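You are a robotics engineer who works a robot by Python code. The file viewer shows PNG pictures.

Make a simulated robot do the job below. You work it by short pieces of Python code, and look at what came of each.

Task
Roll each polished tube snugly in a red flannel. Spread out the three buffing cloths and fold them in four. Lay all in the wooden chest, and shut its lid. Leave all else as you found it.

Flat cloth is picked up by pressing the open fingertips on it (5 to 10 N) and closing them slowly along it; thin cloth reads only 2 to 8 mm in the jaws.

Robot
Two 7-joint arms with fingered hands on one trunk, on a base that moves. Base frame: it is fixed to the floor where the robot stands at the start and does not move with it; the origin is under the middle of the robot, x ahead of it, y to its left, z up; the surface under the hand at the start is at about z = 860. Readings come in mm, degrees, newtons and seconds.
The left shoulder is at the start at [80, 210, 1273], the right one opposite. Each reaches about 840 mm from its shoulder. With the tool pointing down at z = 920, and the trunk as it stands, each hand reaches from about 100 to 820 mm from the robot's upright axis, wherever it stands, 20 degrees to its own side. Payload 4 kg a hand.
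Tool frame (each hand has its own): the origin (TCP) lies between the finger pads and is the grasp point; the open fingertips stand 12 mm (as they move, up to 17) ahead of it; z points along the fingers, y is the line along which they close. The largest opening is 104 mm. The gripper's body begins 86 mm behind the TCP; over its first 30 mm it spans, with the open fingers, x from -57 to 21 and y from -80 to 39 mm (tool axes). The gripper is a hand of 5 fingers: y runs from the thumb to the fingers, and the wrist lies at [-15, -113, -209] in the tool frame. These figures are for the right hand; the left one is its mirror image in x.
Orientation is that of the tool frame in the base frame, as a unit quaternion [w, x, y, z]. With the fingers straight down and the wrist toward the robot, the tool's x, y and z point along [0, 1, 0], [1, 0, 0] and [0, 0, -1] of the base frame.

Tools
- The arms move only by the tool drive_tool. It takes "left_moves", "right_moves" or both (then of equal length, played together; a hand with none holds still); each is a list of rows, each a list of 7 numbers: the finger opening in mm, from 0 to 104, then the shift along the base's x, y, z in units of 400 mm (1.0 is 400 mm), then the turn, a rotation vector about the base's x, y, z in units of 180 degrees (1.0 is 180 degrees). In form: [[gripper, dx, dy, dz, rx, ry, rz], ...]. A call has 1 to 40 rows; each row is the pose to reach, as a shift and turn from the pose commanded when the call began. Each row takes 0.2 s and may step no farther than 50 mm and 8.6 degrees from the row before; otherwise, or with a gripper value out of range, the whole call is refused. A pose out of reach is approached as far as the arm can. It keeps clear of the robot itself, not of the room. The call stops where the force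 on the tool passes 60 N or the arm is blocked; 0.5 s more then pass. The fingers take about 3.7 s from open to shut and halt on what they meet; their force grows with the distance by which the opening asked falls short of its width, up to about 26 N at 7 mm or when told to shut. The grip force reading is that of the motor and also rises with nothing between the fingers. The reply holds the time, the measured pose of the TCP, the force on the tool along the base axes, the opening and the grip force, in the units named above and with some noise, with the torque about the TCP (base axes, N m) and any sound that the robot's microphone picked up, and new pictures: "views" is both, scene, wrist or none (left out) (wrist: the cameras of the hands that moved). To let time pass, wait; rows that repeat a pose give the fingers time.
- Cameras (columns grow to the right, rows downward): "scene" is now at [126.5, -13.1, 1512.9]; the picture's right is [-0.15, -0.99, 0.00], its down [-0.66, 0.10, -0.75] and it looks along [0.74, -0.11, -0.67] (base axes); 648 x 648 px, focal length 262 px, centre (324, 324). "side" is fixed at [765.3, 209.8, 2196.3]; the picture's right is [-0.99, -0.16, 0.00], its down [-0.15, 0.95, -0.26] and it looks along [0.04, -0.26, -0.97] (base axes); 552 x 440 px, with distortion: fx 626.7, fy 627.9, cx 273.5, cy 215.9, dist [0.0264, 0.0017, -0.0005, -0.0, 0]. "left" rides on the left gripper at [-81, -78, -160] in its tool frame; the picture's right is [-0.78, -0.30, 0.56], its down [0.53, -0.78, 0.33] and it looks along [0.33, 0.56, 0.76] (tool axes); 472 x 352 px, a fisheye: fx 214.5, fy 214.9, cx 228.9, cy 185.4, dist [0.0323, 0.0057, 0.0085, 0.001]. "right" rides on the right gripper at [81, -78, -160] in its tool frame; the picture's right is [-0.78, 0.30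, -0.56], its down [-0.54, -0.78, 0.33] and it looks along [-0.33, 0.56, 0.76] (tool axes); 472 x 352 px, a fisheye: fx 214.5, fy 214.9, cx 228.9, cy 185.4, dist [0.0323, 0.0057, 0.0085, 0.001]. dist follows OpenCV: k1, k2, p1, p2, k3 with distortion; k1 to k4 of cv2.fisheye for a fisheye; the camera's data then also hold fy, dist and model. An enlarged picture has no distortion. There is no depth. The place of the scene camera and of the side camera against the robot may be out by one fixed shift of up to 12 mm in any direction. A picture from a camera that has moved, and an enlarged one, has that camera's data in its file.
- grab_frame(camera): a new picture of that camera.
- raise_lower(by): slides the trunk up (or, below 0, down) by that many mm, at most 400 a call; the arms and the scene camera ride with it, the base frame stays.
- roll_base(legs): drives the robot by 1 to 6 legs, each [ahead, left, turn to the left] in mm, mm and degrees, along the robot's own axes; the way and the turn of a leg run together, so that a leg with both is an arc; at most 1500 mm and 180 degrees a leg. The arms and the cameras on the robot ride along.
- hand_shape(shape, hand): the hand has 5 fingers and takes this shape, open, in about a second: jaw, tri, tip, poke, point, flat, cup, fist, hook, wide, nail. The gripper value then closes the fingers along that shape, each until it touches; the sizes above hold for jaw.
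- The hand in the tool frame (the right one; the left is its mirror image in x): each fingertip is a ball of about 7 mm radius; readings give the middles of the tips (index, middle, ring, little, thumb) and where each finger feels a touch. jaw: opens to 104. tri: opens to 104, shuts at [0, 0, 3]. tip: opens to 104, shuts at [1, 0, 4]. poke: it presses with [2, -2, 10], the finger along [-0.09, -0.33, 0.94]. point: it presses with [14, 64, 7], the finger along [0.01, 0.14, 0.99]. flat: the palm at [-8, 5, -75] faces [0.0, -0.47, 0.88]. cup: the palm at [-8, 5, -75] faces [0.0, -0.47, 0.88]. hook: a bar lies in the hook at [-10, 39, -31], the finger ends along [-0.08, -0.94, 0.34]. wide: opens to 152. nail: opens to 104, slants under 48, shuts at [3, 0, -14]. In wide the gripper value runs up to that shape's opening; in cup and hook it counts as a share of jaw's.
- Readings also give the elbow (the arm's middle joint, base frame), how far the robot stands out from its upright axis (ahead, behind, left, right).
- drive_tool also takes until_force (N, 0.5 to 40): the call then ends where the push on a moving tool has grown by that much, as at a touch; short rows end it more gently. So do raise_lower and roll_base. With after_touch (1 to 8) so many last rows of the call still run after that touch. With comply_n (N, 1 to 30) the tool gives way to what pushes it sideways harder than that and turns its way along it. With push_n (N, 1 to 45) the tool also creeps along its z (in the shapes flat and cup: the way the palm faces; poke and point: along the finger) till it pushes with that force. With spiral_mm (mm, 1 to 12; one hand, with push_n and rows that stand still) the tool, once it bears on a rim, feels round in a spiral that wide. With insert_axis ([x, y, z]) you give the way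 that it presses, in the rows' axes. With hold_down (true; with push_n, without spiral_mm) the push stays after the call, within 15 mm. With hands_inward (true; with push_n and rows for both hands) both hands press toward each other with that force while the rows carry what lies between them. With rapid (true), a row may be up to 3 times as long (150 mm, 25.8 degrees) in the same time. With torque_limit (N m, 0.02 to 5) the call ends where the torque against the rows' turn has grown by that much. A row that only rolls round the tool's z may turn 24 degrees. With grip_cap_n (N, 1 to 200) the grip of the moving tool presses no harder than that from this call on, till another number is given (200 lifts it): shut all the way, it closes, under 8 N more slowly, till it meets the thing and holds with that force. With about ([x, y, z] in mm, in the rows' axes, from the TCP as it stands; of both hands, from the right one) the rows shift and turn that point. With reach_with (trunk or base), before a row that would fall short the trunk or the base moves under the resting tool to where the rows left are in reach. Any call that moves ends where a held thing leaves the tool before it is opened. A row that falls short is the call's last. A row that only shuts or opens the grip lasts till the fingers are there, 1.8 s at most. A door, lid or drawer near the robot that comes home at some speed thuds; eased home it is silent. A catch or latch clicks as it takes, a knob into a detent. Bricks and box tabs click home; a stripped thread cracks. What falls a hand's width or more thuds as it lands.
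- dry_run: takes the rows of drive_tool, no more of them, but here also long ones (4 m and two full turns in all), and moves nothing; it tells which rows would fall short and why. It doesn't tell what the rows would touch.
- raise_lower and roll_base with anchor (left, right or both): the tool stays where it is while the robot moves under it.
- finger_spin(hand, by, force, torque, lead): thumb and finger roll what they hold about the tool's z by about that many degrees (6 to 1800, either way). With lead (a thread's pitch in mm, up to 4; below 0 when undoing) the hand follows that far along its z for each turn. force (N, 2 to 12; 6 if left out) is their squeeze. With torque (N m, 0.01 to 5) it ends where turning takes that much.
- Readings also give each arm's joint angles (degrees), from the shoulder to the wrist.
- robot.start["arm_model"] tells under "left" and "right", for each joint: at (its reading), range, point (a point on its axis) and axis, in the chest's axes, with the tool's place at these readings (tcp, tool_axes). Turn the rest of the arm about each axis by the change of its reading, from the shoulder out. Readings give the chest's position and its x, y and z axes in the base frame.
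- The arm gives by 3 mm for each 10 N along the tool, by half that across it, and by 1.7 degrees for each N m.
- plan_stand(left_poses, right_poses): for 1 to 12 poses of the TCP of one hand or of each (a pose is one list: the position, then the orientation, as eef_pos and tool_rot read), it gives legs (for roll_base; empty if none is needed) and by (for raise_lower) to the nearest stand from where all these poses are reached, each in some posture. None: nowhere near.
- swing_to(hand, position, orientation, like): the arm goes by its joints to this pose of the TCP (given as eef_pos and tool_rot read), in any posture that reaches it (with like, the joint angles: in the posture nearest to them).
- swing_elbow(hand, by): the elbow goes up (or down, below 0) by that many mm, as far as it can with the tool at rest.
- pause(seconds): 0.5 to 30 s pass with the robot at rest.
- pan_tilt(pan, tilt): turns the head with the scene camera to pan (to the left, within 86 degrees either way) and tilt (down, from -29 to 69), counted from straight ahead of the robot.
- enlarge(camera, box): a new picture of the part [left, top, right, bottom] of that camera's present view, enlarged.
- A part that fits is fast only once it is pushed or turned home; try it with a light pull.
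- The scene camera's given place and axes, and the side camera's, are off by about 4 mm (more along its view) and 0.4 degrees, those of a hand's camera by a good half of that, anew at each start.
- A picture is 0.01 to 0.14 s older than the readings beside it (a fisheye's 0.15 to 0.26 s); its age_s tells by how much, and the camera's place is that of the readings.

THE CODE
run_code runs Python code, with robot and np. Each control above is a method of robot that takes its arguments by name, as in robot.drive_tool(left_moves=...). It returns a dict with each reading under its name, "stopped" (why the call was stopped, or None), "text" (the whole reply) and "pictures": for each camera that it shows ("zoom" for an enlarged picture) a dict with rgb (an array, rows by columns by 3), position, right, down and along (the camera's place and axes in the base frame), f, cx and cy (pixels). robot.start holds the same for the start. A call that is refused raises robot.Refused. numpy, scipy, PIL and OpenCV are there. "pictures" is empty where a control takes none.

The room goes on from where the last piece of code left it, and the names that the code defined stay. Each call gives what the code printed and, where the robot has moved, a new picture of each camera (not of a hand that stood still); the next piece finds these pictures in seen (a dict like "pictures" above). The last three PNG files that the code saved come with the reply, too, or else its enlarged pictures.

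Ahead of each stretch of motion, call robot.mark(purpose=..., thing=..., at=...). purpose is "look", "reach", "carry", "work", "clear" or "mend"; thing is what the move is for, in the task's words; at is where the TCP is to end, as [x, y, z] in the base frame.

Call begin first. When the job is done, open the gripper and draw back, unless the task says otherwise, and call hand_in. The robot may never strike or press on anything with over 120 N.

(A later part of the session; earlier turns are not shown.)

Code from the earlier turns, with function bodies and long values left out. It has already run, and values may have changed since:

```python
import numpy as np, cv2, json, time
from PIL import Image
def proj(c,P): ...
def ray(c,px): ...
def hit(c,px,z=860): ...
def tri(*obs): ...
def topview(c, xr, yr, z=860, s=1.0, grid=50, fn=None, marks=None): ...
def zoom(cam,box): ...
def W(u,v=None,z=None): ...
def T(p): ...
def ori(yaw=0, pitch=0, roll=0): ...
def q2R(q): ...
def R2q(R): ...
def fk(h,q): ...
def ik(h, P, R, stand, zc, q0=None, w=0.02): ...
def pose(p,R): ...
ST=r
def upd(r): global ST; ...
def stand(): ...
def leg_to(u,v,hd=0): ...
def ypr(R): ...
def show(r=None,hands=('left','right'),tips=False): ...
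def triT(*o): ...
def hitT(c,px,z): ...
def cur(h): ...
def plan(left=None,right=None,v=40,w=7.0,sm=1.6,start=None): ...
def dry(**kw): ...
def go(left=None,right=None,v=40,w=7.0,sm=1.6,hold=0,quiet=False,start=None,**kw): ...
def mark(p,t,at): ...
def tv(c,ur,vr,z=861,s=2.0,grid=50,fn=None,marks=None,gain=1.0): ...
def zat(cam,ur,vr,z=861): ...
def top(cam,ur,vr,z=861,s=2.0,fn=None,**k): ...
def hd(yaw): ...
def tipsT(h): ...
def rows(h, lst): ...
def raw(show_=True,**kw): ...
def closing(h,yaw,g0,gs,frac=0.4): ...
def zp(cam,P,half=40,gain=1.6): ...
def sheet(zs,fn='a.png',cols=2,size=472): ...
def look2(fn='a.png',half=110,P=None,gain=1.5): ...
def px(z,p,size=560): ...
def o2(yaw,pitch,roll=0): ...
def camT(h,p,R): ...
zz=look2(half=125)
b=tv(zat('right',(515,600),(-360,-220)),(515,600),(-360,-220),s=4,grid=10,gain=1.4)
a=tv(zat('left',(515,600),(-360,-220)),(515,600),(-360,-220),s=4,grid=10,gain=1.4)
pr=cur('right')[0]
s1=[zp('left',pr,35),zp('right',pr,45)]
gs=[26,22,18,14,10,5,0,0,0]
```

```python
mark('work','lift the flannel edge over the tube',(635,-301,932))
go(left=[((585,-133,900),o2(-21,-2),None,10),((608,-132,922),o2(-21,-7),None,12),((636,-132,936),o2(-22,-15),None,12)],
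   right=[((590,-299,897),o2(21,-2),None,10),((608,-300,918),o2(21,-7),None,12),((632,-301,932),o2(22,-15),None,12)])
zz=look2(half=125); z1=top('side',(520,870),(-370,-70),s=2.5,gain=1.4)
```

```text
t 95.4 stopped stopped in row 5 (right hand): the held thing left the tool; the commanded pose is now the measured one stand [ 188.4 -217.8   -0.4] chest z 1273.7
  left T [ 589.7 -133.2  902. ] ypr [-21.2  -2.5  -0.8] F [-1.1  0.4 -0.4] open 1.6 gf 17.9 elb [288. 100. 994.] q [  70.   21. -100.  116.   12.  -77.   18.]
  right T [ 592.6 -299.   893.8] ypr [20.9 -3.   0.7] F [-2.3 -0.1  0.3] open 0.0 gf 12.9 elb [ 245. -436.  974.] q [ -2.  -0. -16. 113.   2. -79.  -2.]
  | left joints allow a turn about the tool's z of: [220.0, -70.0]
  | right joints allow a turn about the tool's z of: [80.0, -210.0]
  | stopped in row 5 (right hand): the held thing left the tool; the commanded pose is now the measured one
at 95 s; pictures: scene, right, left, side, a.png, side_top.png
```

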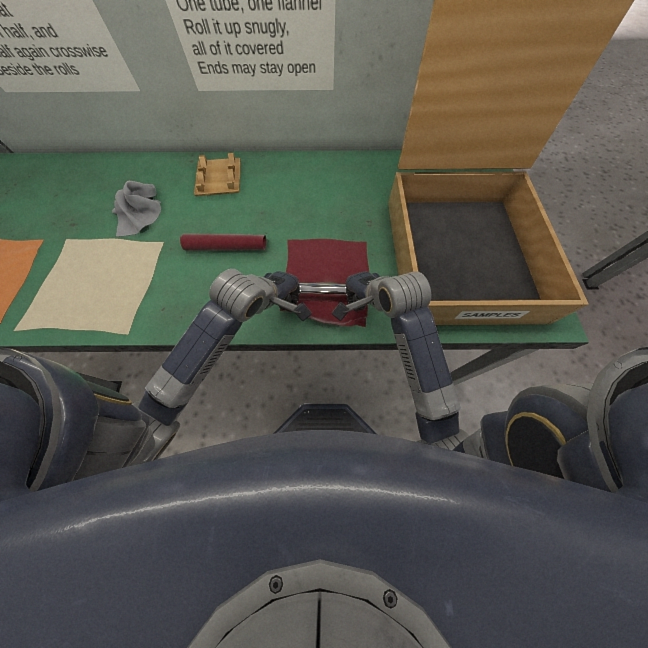

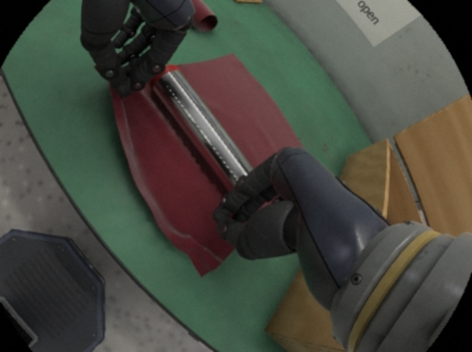

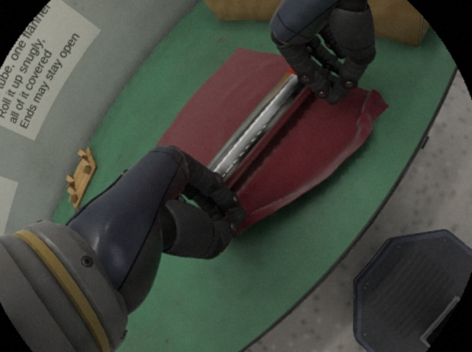

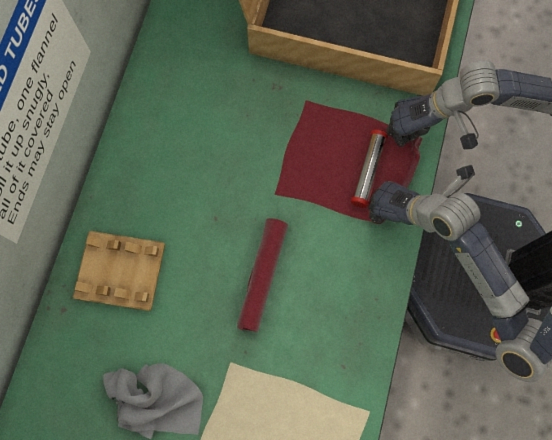

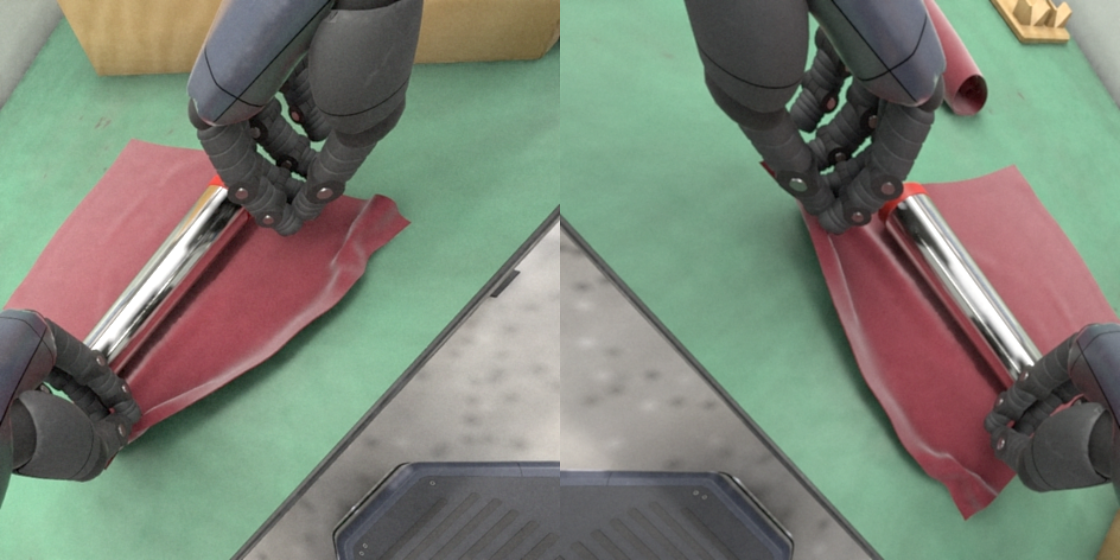

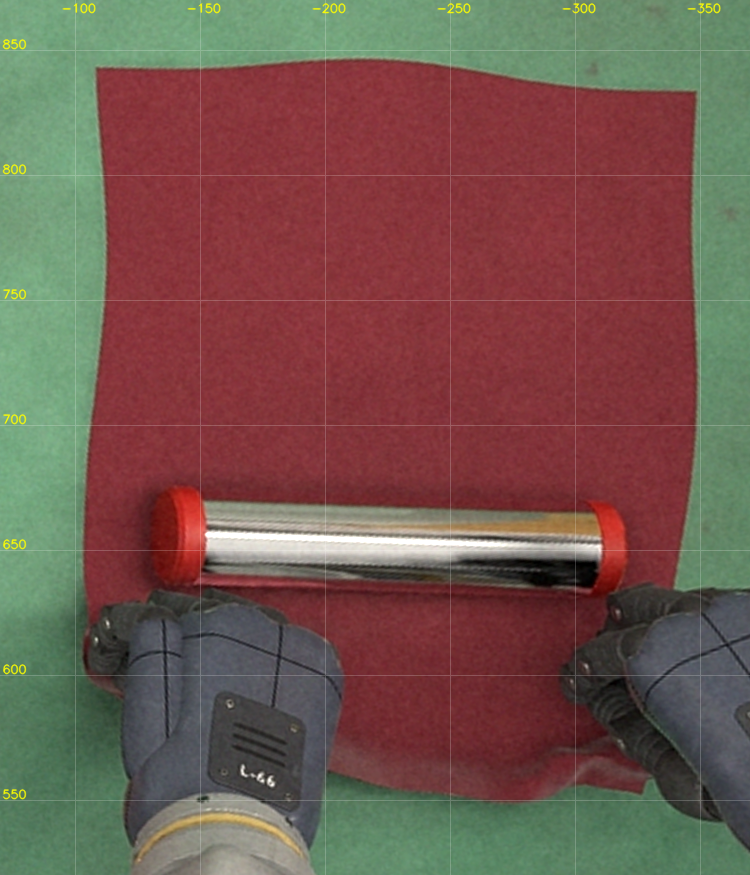

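```python
kw=dict(left=[((590,-133,905),None,None,12),((590,-133,928),o2(-21,-5),None,12)],right=[((550,-292,915),ori(17,20),20),((512,-275,898),ori(10,42),32,15)])
dry(**kw)
```

```text
9 rows: every row is in reach
left fingertips at the last pose, as now bent (base frame): [[574.0, -206.0, 925.0], [581.0, -190.0, 925.0], [587.0, -174.0, 927.0], [596.0, -162.0, 938.0], [574.0, -197.0, 929.0]]
right fingertips at the last pose, as now bent (base frame): [[485.0, -323.0, 898.0], [484.0, -341.0, 898.0], [481.0, -357.0, 899.0], [474.0, -373.0, 908.0], [477.0, -330.0, 894.0]]
at 95 s; pictures: scene, side
```

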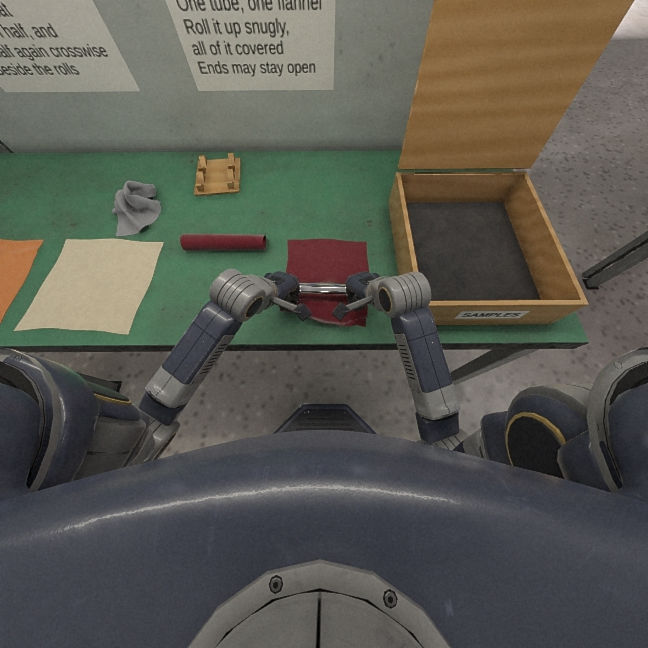

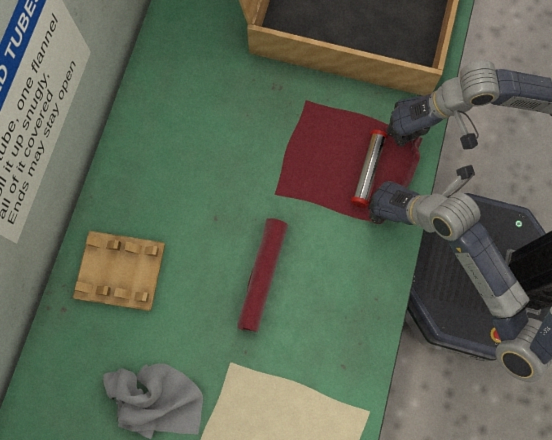

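```python
mark('mend','near edge of the second red flannel',(525,-262,895))
kw=dict(left=[((590,-133,905),None,None,12),((590,-133,928),o2(-21,-5),None,12)],right=[((556,-290,915),ori(17,20),20),((525,-262,895),ori(10,42),32,15)])
go(**kw)
zA=zp('left',(570,-250,880),90); zB=zp('right',(570,-230,890),90); zC=zp('scene',(570,-230,890),54); sheet([zA,zB,zC],cols=3,size=520); z1=top('side',(500,720),(-370,-70),s=3,gain=1.4,grid=20)
```

```text
t 98.5 stopped None stand [ 188.5 -217.9   -0.4] chest z 1273.7
  left T [ 589.1 -133.1  927.6] ypr [-21.1  -4.4  -1.5] F [ 0.6  0.6 -0.5] open 1.6 gf 17.9 elb [313.  99. 997.] q [ 58.  23. -87. 117.  16. -85.  19.]
  right T [ 524.9 -262.9  894.7] ypr [ 9.9 42.2 -0.3] F [ 1.1  0.2 -0.1] open 33.3 gf 0.0 elb [  35. -345. 1101.] q [ 22. -52. -27. 107. -31.  18.   6.]
  | left joints allow a turn about the tool's z of: [210.0, -50.0]
  | right joints allow a turn about the tool's z of: [0.0, -80.0]
at 99 s; pictures: scene, right, left, side, a.png, side_top.png
```

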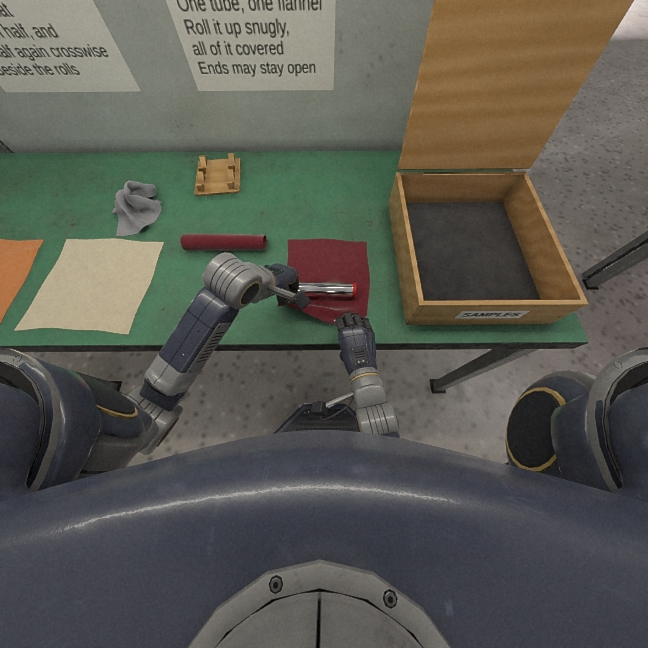

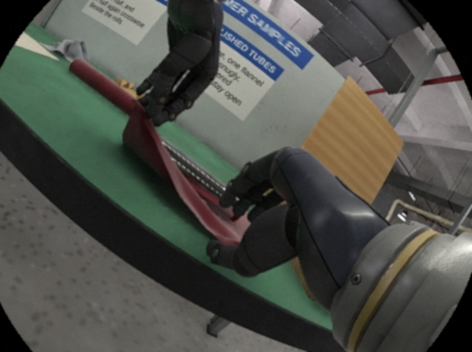

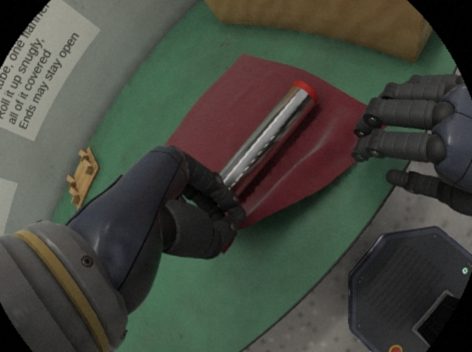

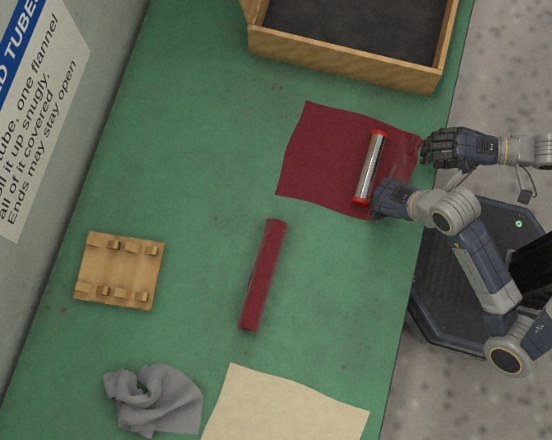

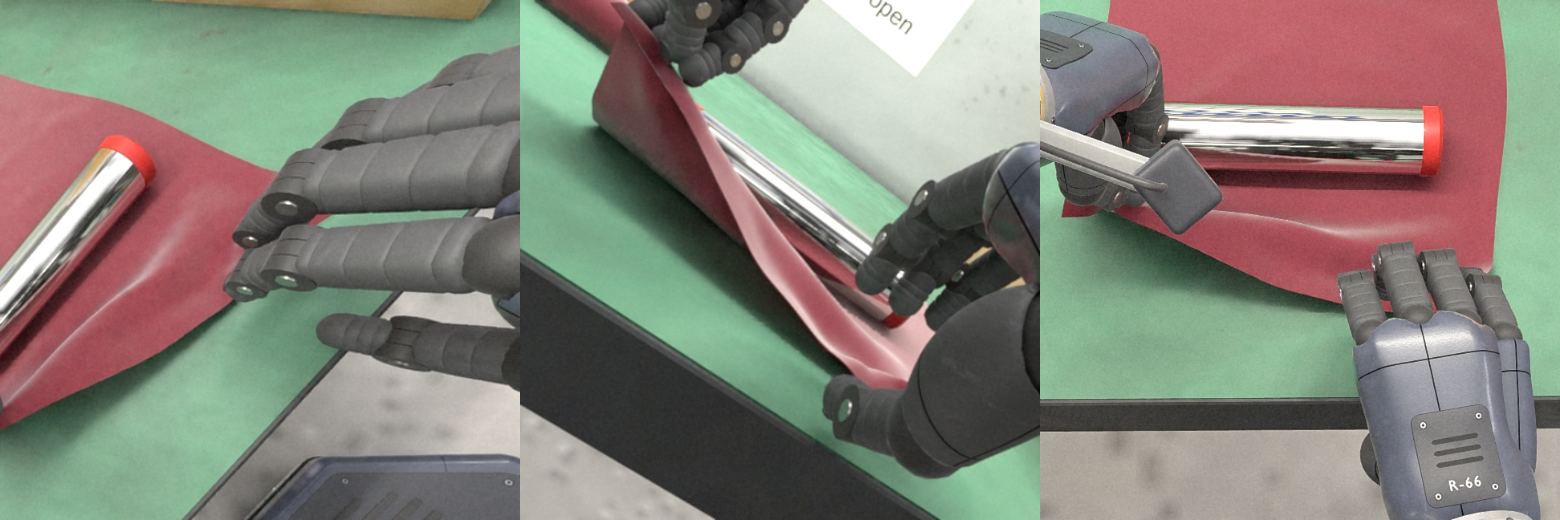

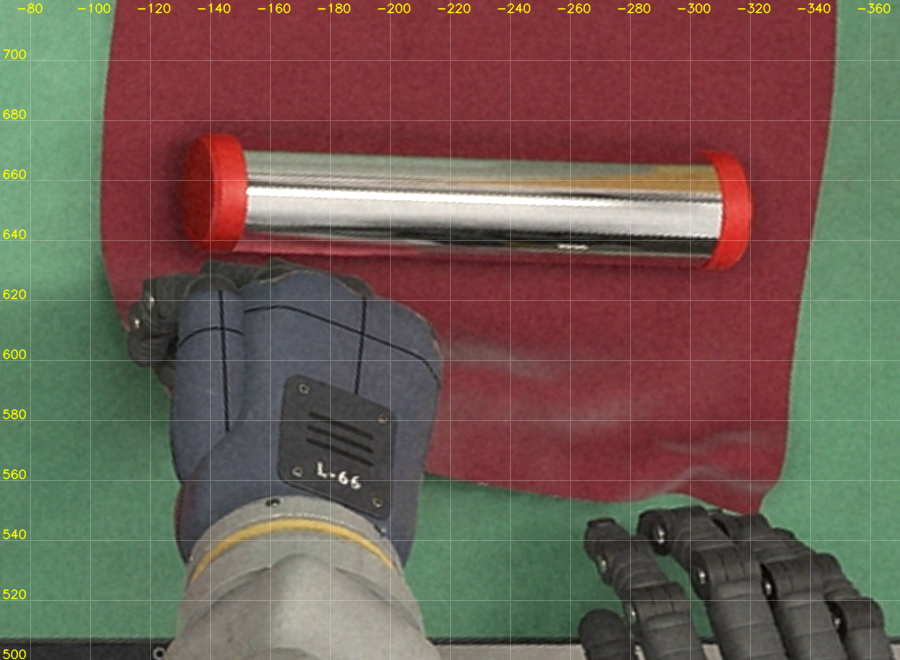

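```python
def curve3d(zA,ptsA,zB,ptsB,size=520):
    B=np.array(ptsB,float); t=np.linspace(0,len(B)-1,300); Bd=np.stack([np.interp(t,range(len(B)),B[:,i]) for i in (0,1)],1)
    out=[]
    for a in ptsA:
        best=min((triT(px(zA,a,size),px(zB,b,size)) for b in Bd),key=lambda x:x[1].sum()); out.append(best); print(a,best)
    return out
_=curve3d(zA,[(0,427),(60,397),(130,366),(180,333),(232,301)],zB,[(150,80),(195,170),(230,245),(270,300),(310,350),(330,372)])
_=curve3d(zC,[(100,227),(150,247),(200,268),(250,287),(297,304)],zB,[(150,80),(195,170),(230,245),(270,300),(310,350),(330,372)])
print(tipsT('right'))
```

```text
(0, 427) (array([ 586.4, -138.5,  914.2]), array([1.7, 1.7]))
(60, 397) (array([ 576.4, -167.4,  902.4]), array([0.1, 0.1]))
(130, 366) (array([ 564.4, -201.7,  886.6]), array([0., 0.]))
(180, 333) (array([ 559.1, -231.2,  876.1]), array([0., 0.]))
(232, 301) (array([ 551.4, -259.8,  870. ]), array([0.1, 0.1]))
(100, 227) (array([ 578.2, -147.1,  913.2]), array([0.1, 0.1]))
(150, 247) (array([ 572.8, -171.6,  901.4]), array([0.1, 0.1]))
(200, 268) (array([ 566.8, -196.7,  888.8]), array([0.1, 0.1]))
(250, 287) (array([ 560.4, -222.6,  878.7]), array([0., 0.]))
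(297, 304) (array([ 553.1, -247.2,  873.2]), array([0.1, 0.1]))
[[ 543.1 -253.7  906.7]
 [ 546.2 -270.5  906.7]
 [ 547.4 -287.2  911.1]
 [ 542.8 -303.4  921.1]
 [ 509.  -266.5  876.3]]
at 99 s; pictures: none, as the robot has not moved
```

```python
kw=dict(left=[((596,-133,933),None,None,12),((598,-133,935),None,None),(None,None,None)],right=[((535,-212,892),ori(8,42),None,20),((560,-207,891),None,None,12),((593,-207,891),None,None,10)])
go(**kw)
zA=zp('left',(570,-230,880),90); zB=zp('right',(580,-210,890),90); sheet([zA,zB],cols=2,size=560); print(tipsT('right'))
```

```text
t 102.4 stopped None stand [ 188.5 -217.9   -0.4] chest z 1273.0
  left T [ 598.  -133.4  935.2] ypr [-21.1  -4.5  -1.6] F [ 0.7 -1.4 -0.1] open 1.6 gf 17.8 elb [ 330.  103. 1001.] q [ 53.  26. -82. 116.  18. -86.  20.]
  right T [ 592.5 -206.6  891.4] ypr [ 8.2 42.1  0.1] F [0.4 0.  0.8] open 33.3 gf 0.1 elb [  99. -365. 1032.] q [ 25. -34. -48.  98.  50.  16. -72.]
  | left joints allow a turn about the tool's z of: [210.0, -50.0]
  | right joints allow a turn about the tool's z of: [0.0, -200.0]
[[ 610.9 -198.1  903.4]
 [ 613.5 -215.   903.3]
 [ 614.2 -231.7  907.6]
 [ 609.1 -247.8  917.5]
 [ 576.4 -209.6  873. ]]
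at 102 s; pictures: scene, right, left, side, a.png
```

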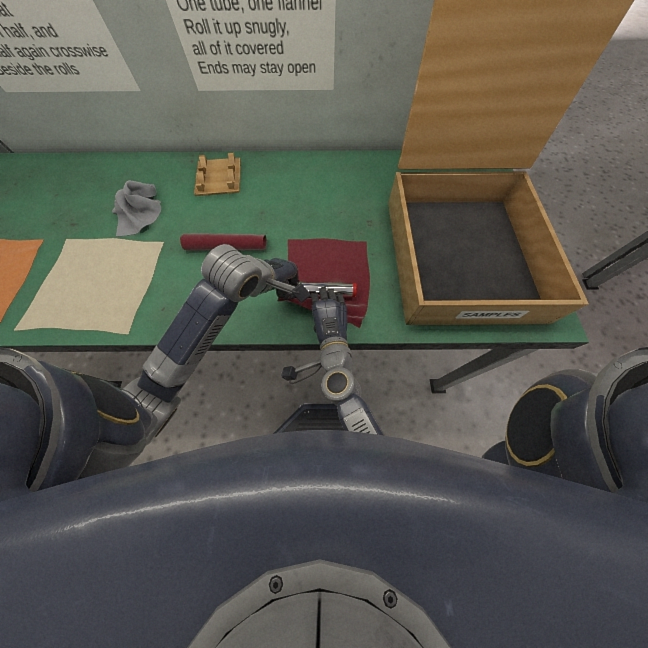

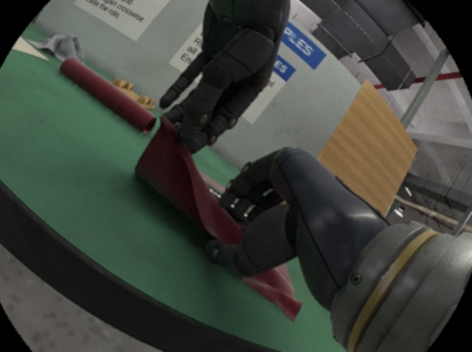

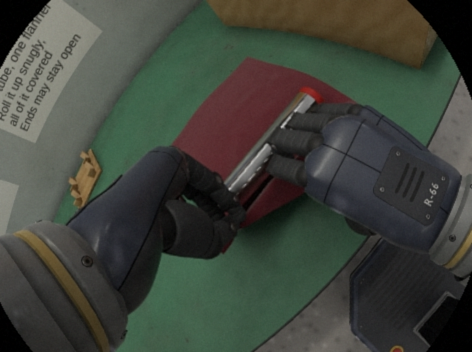

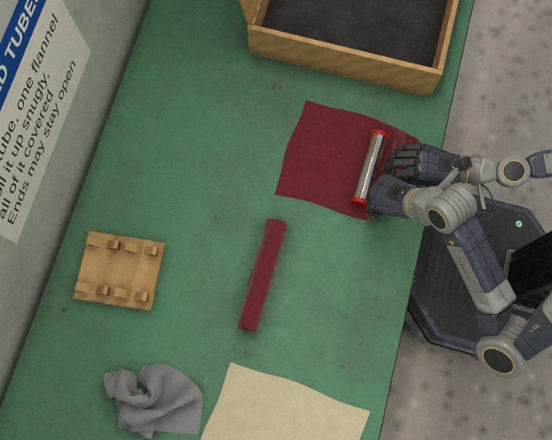

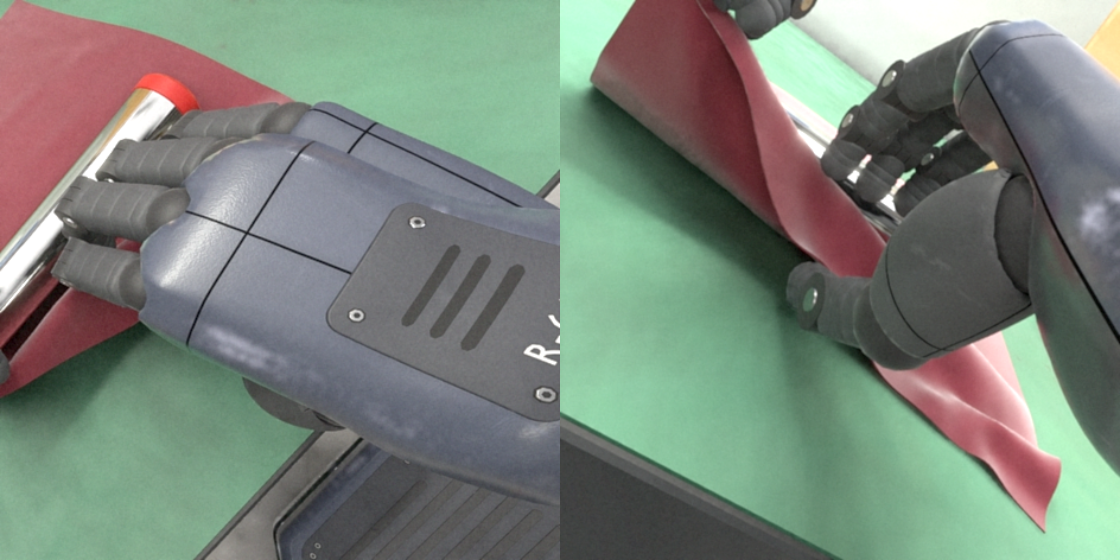

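```python
zB=zp('right',(578,-208,878),32,gain=2.2); zD=zp('left',(575,-195,885),50); sheet([zB,zD],cols=2,size=560)
_=curve3d(zA,[(0,397),(70,357),(138,324)],dict(zp('right',(580,-210,890),90)),[(155,20),(190,90),(208,170),(218,225),(245,255),(270,275)],size=560)
```

```text
(0, 397) (array([ 595.9, -134.3,  923. ]), array([0.1, 0.1]))
(70, 357) (array([ 590.9, -166.3,  902.9]), array([0., 0.]))
(138, 324) (array([ 584.3, -198.6,  879.5]), array([0., 0.]))
at 102 s; pictures: a.png
```

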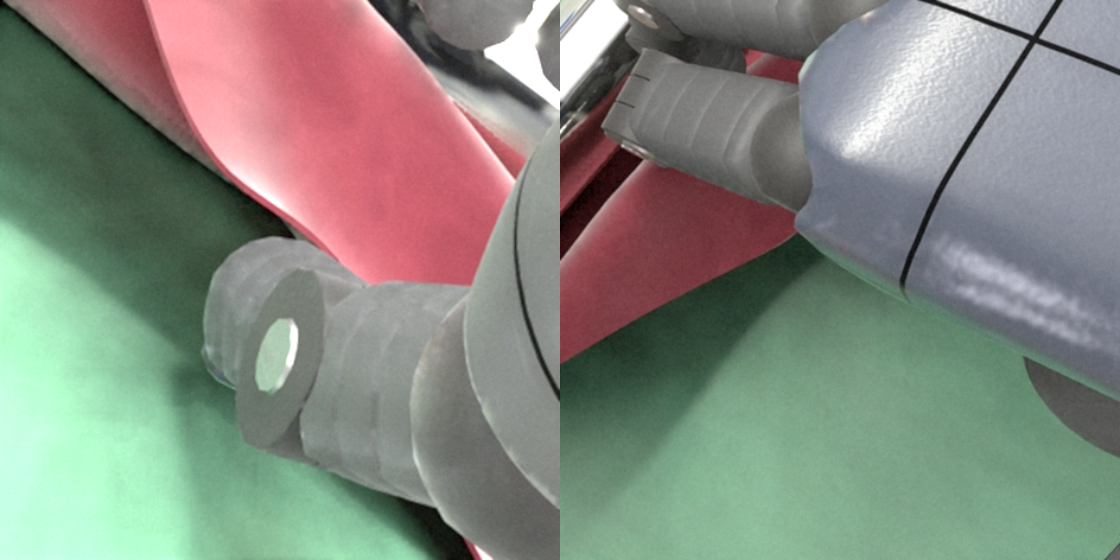

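```python
off=np.array([22.4,4,24])
go(right=[(np.array([570,-194,872])+off,None,50,8),(np.array([580,-191,871.5])+off,None,None,8),(np.array([594,-193,872])+off,None,None,8)])
print(tipsT('right'))
zB=zp('right',(590,-195,885),55,gain=2.0); zD=zp('left',(585,-195,885),60); sheet([zB,zD],cols=2,size=560)
```

```text
t 104.7 stopped None stand [ 188.5 -217.9   -0.4] chest z 1273.0
  right T [ 617.  -189.2  895.8] ypr [ 8.2 42.1  0.1] F [-0.8 -0.7 -1. ] open 49.0 gf 0.0 elb [ 125. -361. 1016.] q [ 32. -29. -57.  95.  66.  18. -86.]
  | right joints allow a turn about the tool's z of: [0.0, 0.0]
[[ 642.3 -179.9  914.6]
 [ 644.  -195.9  913.6]
 [ 645.7 -213.4  917.9]
 [ 640.8 -229.5  927.2]
 [ 594.9 -192.4  872.1]]
at 105 s; pictures: scene, right, side, a.png
```

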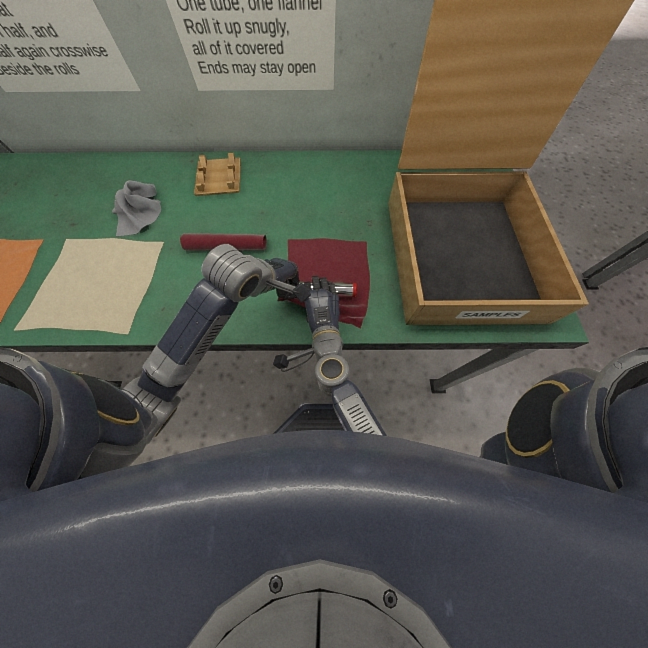

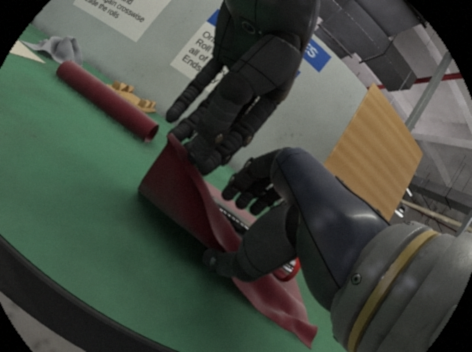

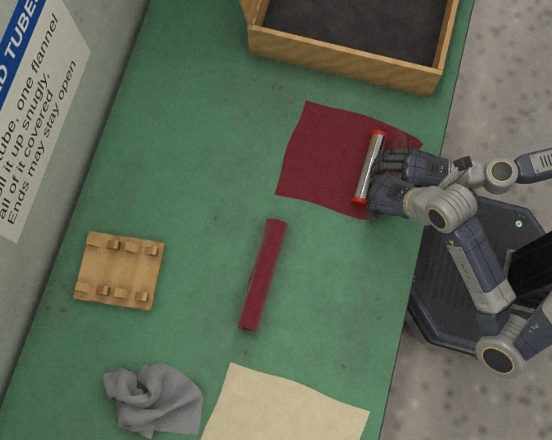

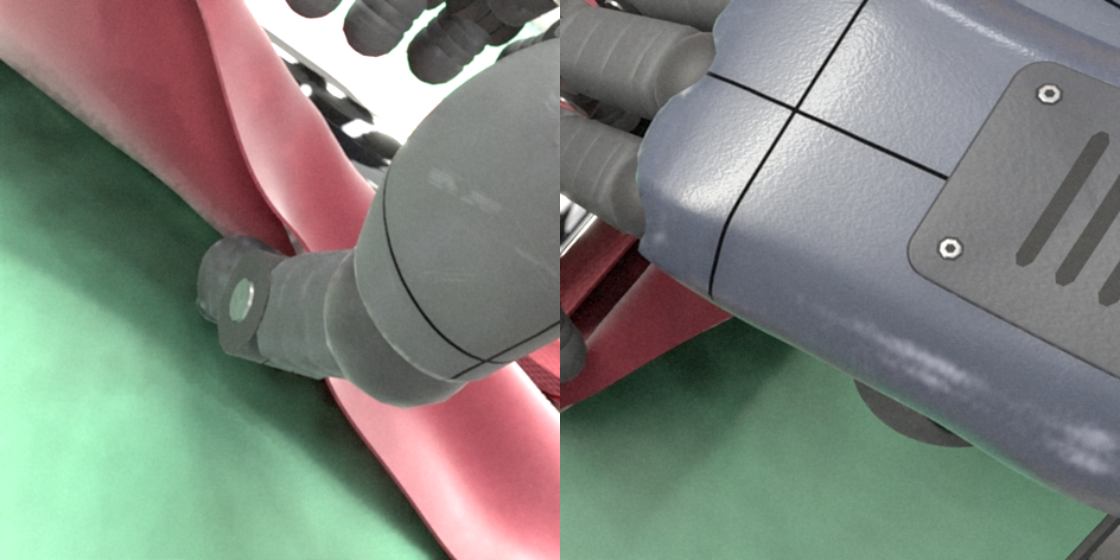

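```python
go(right=[(np.array([597,-202,879])+off,None,None,7),(np.array([594,-245,884])+off,ori(12,40),None,12),(np.array([588,-293,884])+off,ori(16,38),None,12)])
print(tipsT('right'))
zB=zp('right',(585,-290,885),70,gain=2.0); zD=zp('left',(585,-260,885),80); sheet([zB,zD],cols=2,size=560)
```

```text
t 109.0 stopped None stand [ 188.5 -217.9   -0.4] chest z 1273.5
  right T [ 610.1 -289.   908.4] ypr [15.9 37.9 -0. ] F [-0.4 -0.2 -1.6] open 49.0 gf 0.1 elb [ 138. -505. 1012.] q [ -31.  -26.    3.  110.  131.   15. -128.]
  | right joints allow a turn about the tool's z of: [120.0, -50.0]
[[ 635.2 -275.9  925.2]
 [ 639.  -291.6  924.3]
 [ 643.2 -308.6  928.7]
 [ 641.3 -325.   938.6]
 [ 587.1 -295.7  886.4]]
at 109 s; pictures: scene, right, side, a.png
```

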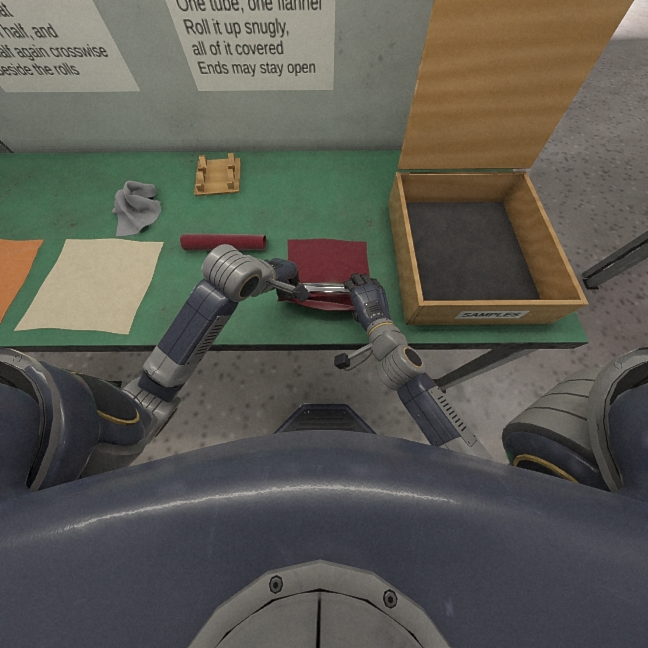

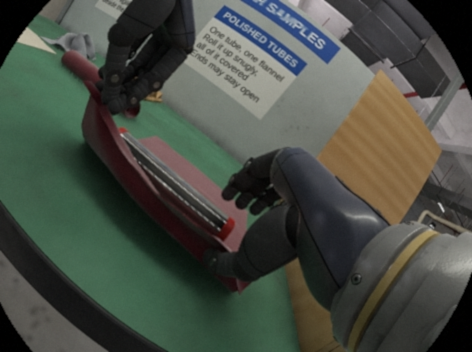

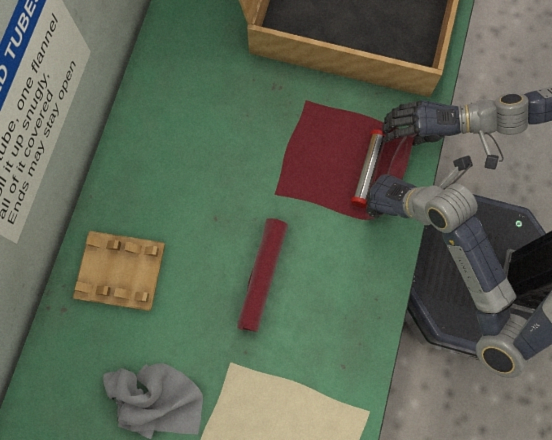

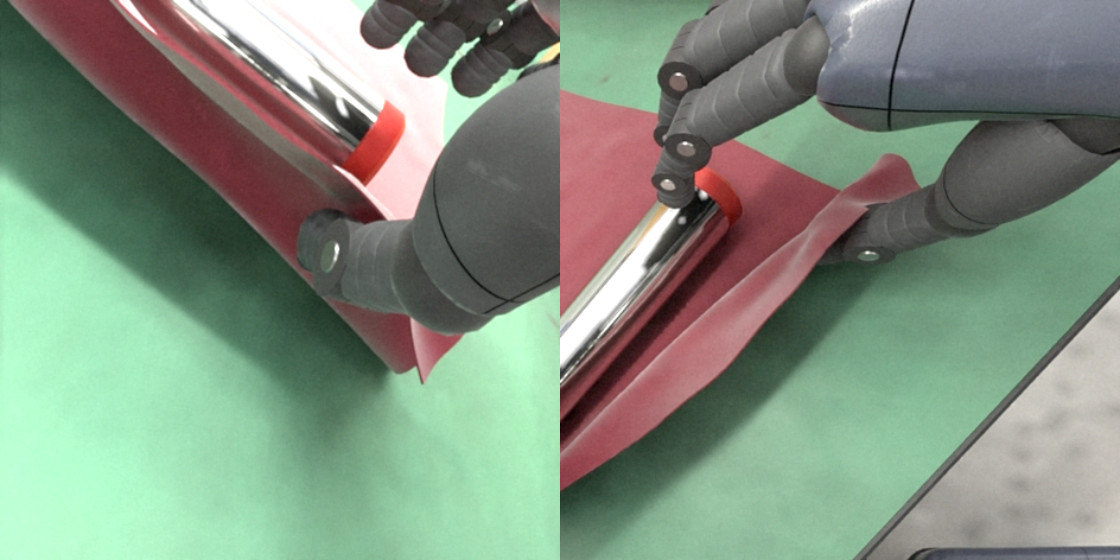

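```python
mark('work','take the flannel edge',(594,-294,898))
go(right=[((595,-294,899),None,6),((594,-294,898),None,0)],sm=0.5,hold=2); print(ST['right_fingertips'])
zB=zp('right',(590,-295,895),60,gain=2.0); zD=zp('left',(590,-280,895),60); sheet([zB,zD],cols=2,size=560)
kw=dict(left=[((606,-133,936),None,None,12),((640,-132,940),o2(-22,-15),None,12),((680,-132,932),o2(-22,-35),None,12),((712,-131,915),o2(-22,-50),None,12)],
        right=[((606,-298,922),o2(19,20),None,12),((636,-300,936),o2(22,-5),None,12),((675,-301,930),o2(22,-32),None,12),((706,-302,913),o2(22,-50),None,12)])
dry(**kw)
```

```text
t 112.7 stopped None stand [ 188.5 -217.9   -0.4] chest z 1273.5
  right T [ 594.2 -294.5  897.4] ypr [15.9 37.9 -0. ] F [ 0.3 -0.9 -1.9] open 0.0 gf 17.8 elb [ 116. -494. 1022.] q [ -24.  -29.   -2.  110.  124.   10. -122.]
  | left_mean force: [0.4, -2.05, -0.17]
  | right_mean force: [0.24, -0.94, -1.93]
  | right joints allow a turn about the tool's z of: [30.0, -60.0]
[[7.4, 2.6, 4.3], [-10.6, 2.2, 5.4], [-28.4, -0.5, 1.3], [-41.7, 0.8, -12.3], [-0.4, -5.3, 4.4]]
15 rows: right hand would fall short: row 4, 5, 6, 7, 8, 9, 10, 11, 12, 13, 14, 15 (row 4: joint 5 at its end (1 is at the shoulder); short by 4.0 mm and 3.0 degrees; another posture of the arm reaches the last pose; with reach_with the robot looks for a place from which the rows are in reach)
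left fingertips at the last pose, as now bent (base frame): [[693.0, -217.0, 910.0], [698.0, -200.0, 907.0], [705.0, -184.0, 905.0], [720.0, -173.0, 907.0], [696.0, -208.0, 913.0]]
right fingertips at the last pose, as now bent (base frame): [[666.0, -369.0, 911.0], [667.0, -385.0, 906.0], [671.0, -404.0, 905.0], [684.0, -417.0, 908.0], [662.0, -378.0, 914.0]]
at 113 s; pictures: scene, right, side, a.png
```

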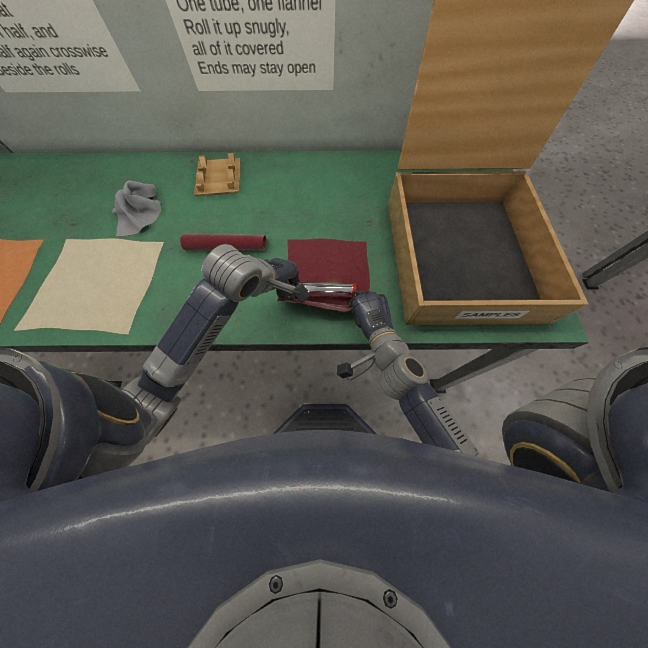

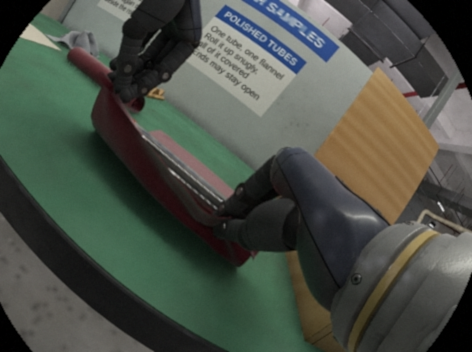

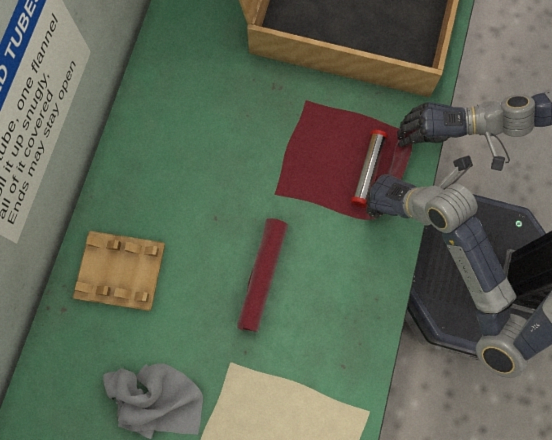

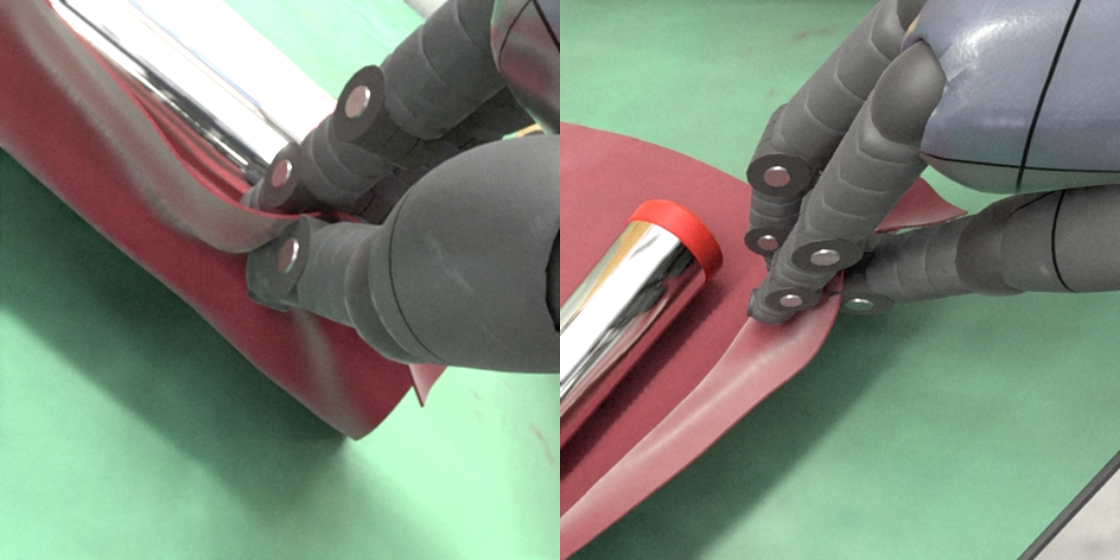

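```python
p0=cur('right')[0]
def tail(): return [((606,-298,922),o2(24,20),None,12),((636,-300,936),o2(23,-5),None,12),((675,-301,930),o2(22,-32),None,12),((706,-302,913),o2(22,-50),None,12)]
res=[]
for pre in ([(16,55),(25,55),(25,38)],[(20,52),(27,52),(28,38)],[(25,47),(32,53),(34,40)],[(24,45),(32,48),(32,35)],[(26,40),(30,35)],[(30,38)],[(36,38)],[(18,50),(24,50),(26,40)]):
    for w in (7,3):
        wp=[(p0+[1,0,1],ori(y,p),None) for y,p in pre]+tail()
        m=plan(right=wp,w=w)
        if len(m['right_moves'])>40: continue
        print(pre,w,len(m['right_moves']),robot.dry_run(**m)['text'].split('\n')[0][:150])
```

```text
[(16, 55), (25, 55), (25, 38)] 7 22 every row is in reach
[(20, 52), (27, 52), (28, 38)] 7 21 every row is in reach
[(25, 47), (32, 53), (34, 40)] 7 21 every row is in reach
[(24, 45), (32, 48), (32, 35)] 7 20 every row is in reach
[(26, 40), (30, 35)] 7 18 right hand would fall short: row 7, 8, 9, 10, 11, 12, 13, 14, 15, 16, 17, 18 (row 7: joint 1, 5 at its end (1 is at the shoulder); short by 10.0 mm an
[(26, 40), (30, 35)] 3 38 right hand would fall short: row 14, 15, 16, 17, 18, 19, 20, 21, 22, 23, 24, 25, 26, 27, 28, 29, 30, 31, 32, 33, 34, 35, 36, 37, 38 (row 14: joint 1, 
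[(30, 38)] 7 18 right hand would fall short: row 7, 8, 9, 10, 11, 12, 13, 14, 15, 16, 17, 18 (row 7: joint 1, 5 at its end (1 is at the shoulder); short by 9.0 mm and
[(30, 38)] 3 38 right hand would fall short: row 14, 15, 16, 17, 18, 19, 20, 21, 22, 23, 24, 25, 26, 27, 28, 29, 30, 31, 32, 33, 34, 35, 36, 37, 38 (row 14: joint 1, 
[(36, 38)] 7 19 right hand would fall short: row 8, 9, 10, 11, 12, 13, 14, 15, 16, 17, 18, 19 (row 8: joint 1, 5 at its end (1 is at the shoulder); short by 8.0 mm an
[(18, 50), (24, 50), (26, 40)] 7 20 every row is in reach
at 113 s; pictures: scene, side
```

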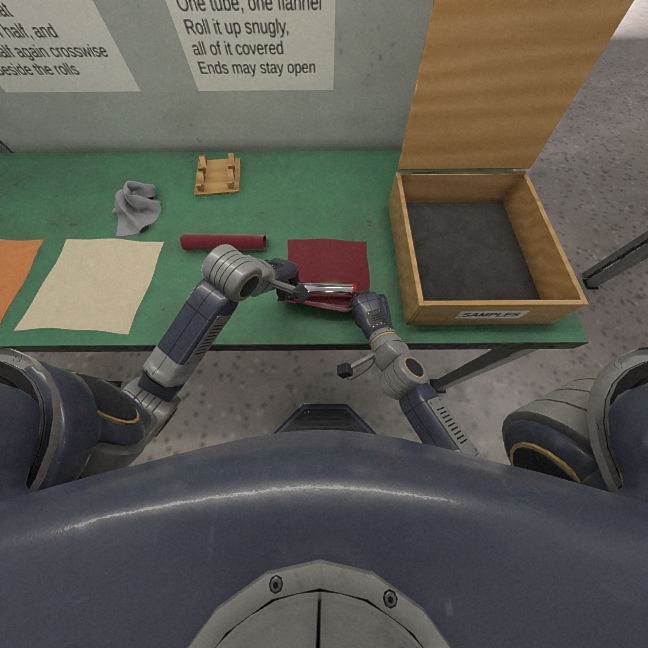

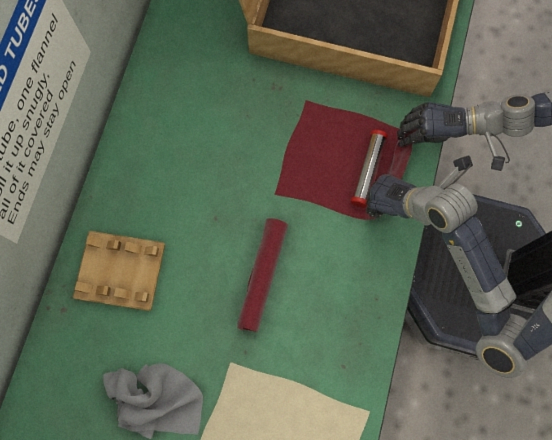

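```python
mark('work','lift the flannel edge over the tube',(636,-300,936))
pre=[(p0+[1,0,1],ori(y,p),None) for y,p in [(18,50),(24,50),(26,40)]]
kw=dict(right=pre+[((606,-298,922),o2(24,20),None,12),((636,-300,936),o2(23,-5),None,12)],
        left=[(None,None,None)]*3+[((610,-133,937),None,None,12),((640,-132,940),o2(-22,-12),None,12)])
dry(**kw); go(**kw)
zz=look2(half=125); z1=top('side',(560,870),(-370,-70),s=2.5,gain=1.4)
```

```text
13 rows: every row is in reach
left fingertips at the last pose, as now bent (base frame): [[624.0, -210.0, 936.0], [631.0, -193.0, 936.0], [638.0, -177.0, 937.0], [648.0, -166.0, 948.0], [625.0, -201.0, 941.0]]
right fingertips at the last pose, as now bent (base frame): [[599.0, -360.0, 932.0], [603.0, -376.0, 931.0], [606.0, -394.0, 934.0], [613.0, -407.0, 947.0], [594.0, -369.0, 933.0]]
t 116.3 stopped None stand [ 188.5 -217.9   -0.4] chest z 1273.1
  left T [ 639.8 -132.1  940. ] ypr [-21.2 -11.3  -4.7] F [ 0. -2. -1.] open 1.6 gf 17.9 elb [ 395.  114. 1030.] q [ 38.  37. -68. 103.  33. -88.  21.]
  right T [ 635.6 -299.4  936.2] ypr [22.8 -4.6  2. ] F [-0.6  1.1 -1. ] open 0.0 gf 17.5 elb [ 335. -473.  984.] q [ 23.  18. -44. 108.  14. -88.   4.]
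  | left joints allow a turn about the tool's z of: [180.0, -150.0]
  | right joints allow a turn about the tool's z of: [60.0, -200.0]
at 117 s; pictures: scene, right, left, side, a.png, side_top.png
```

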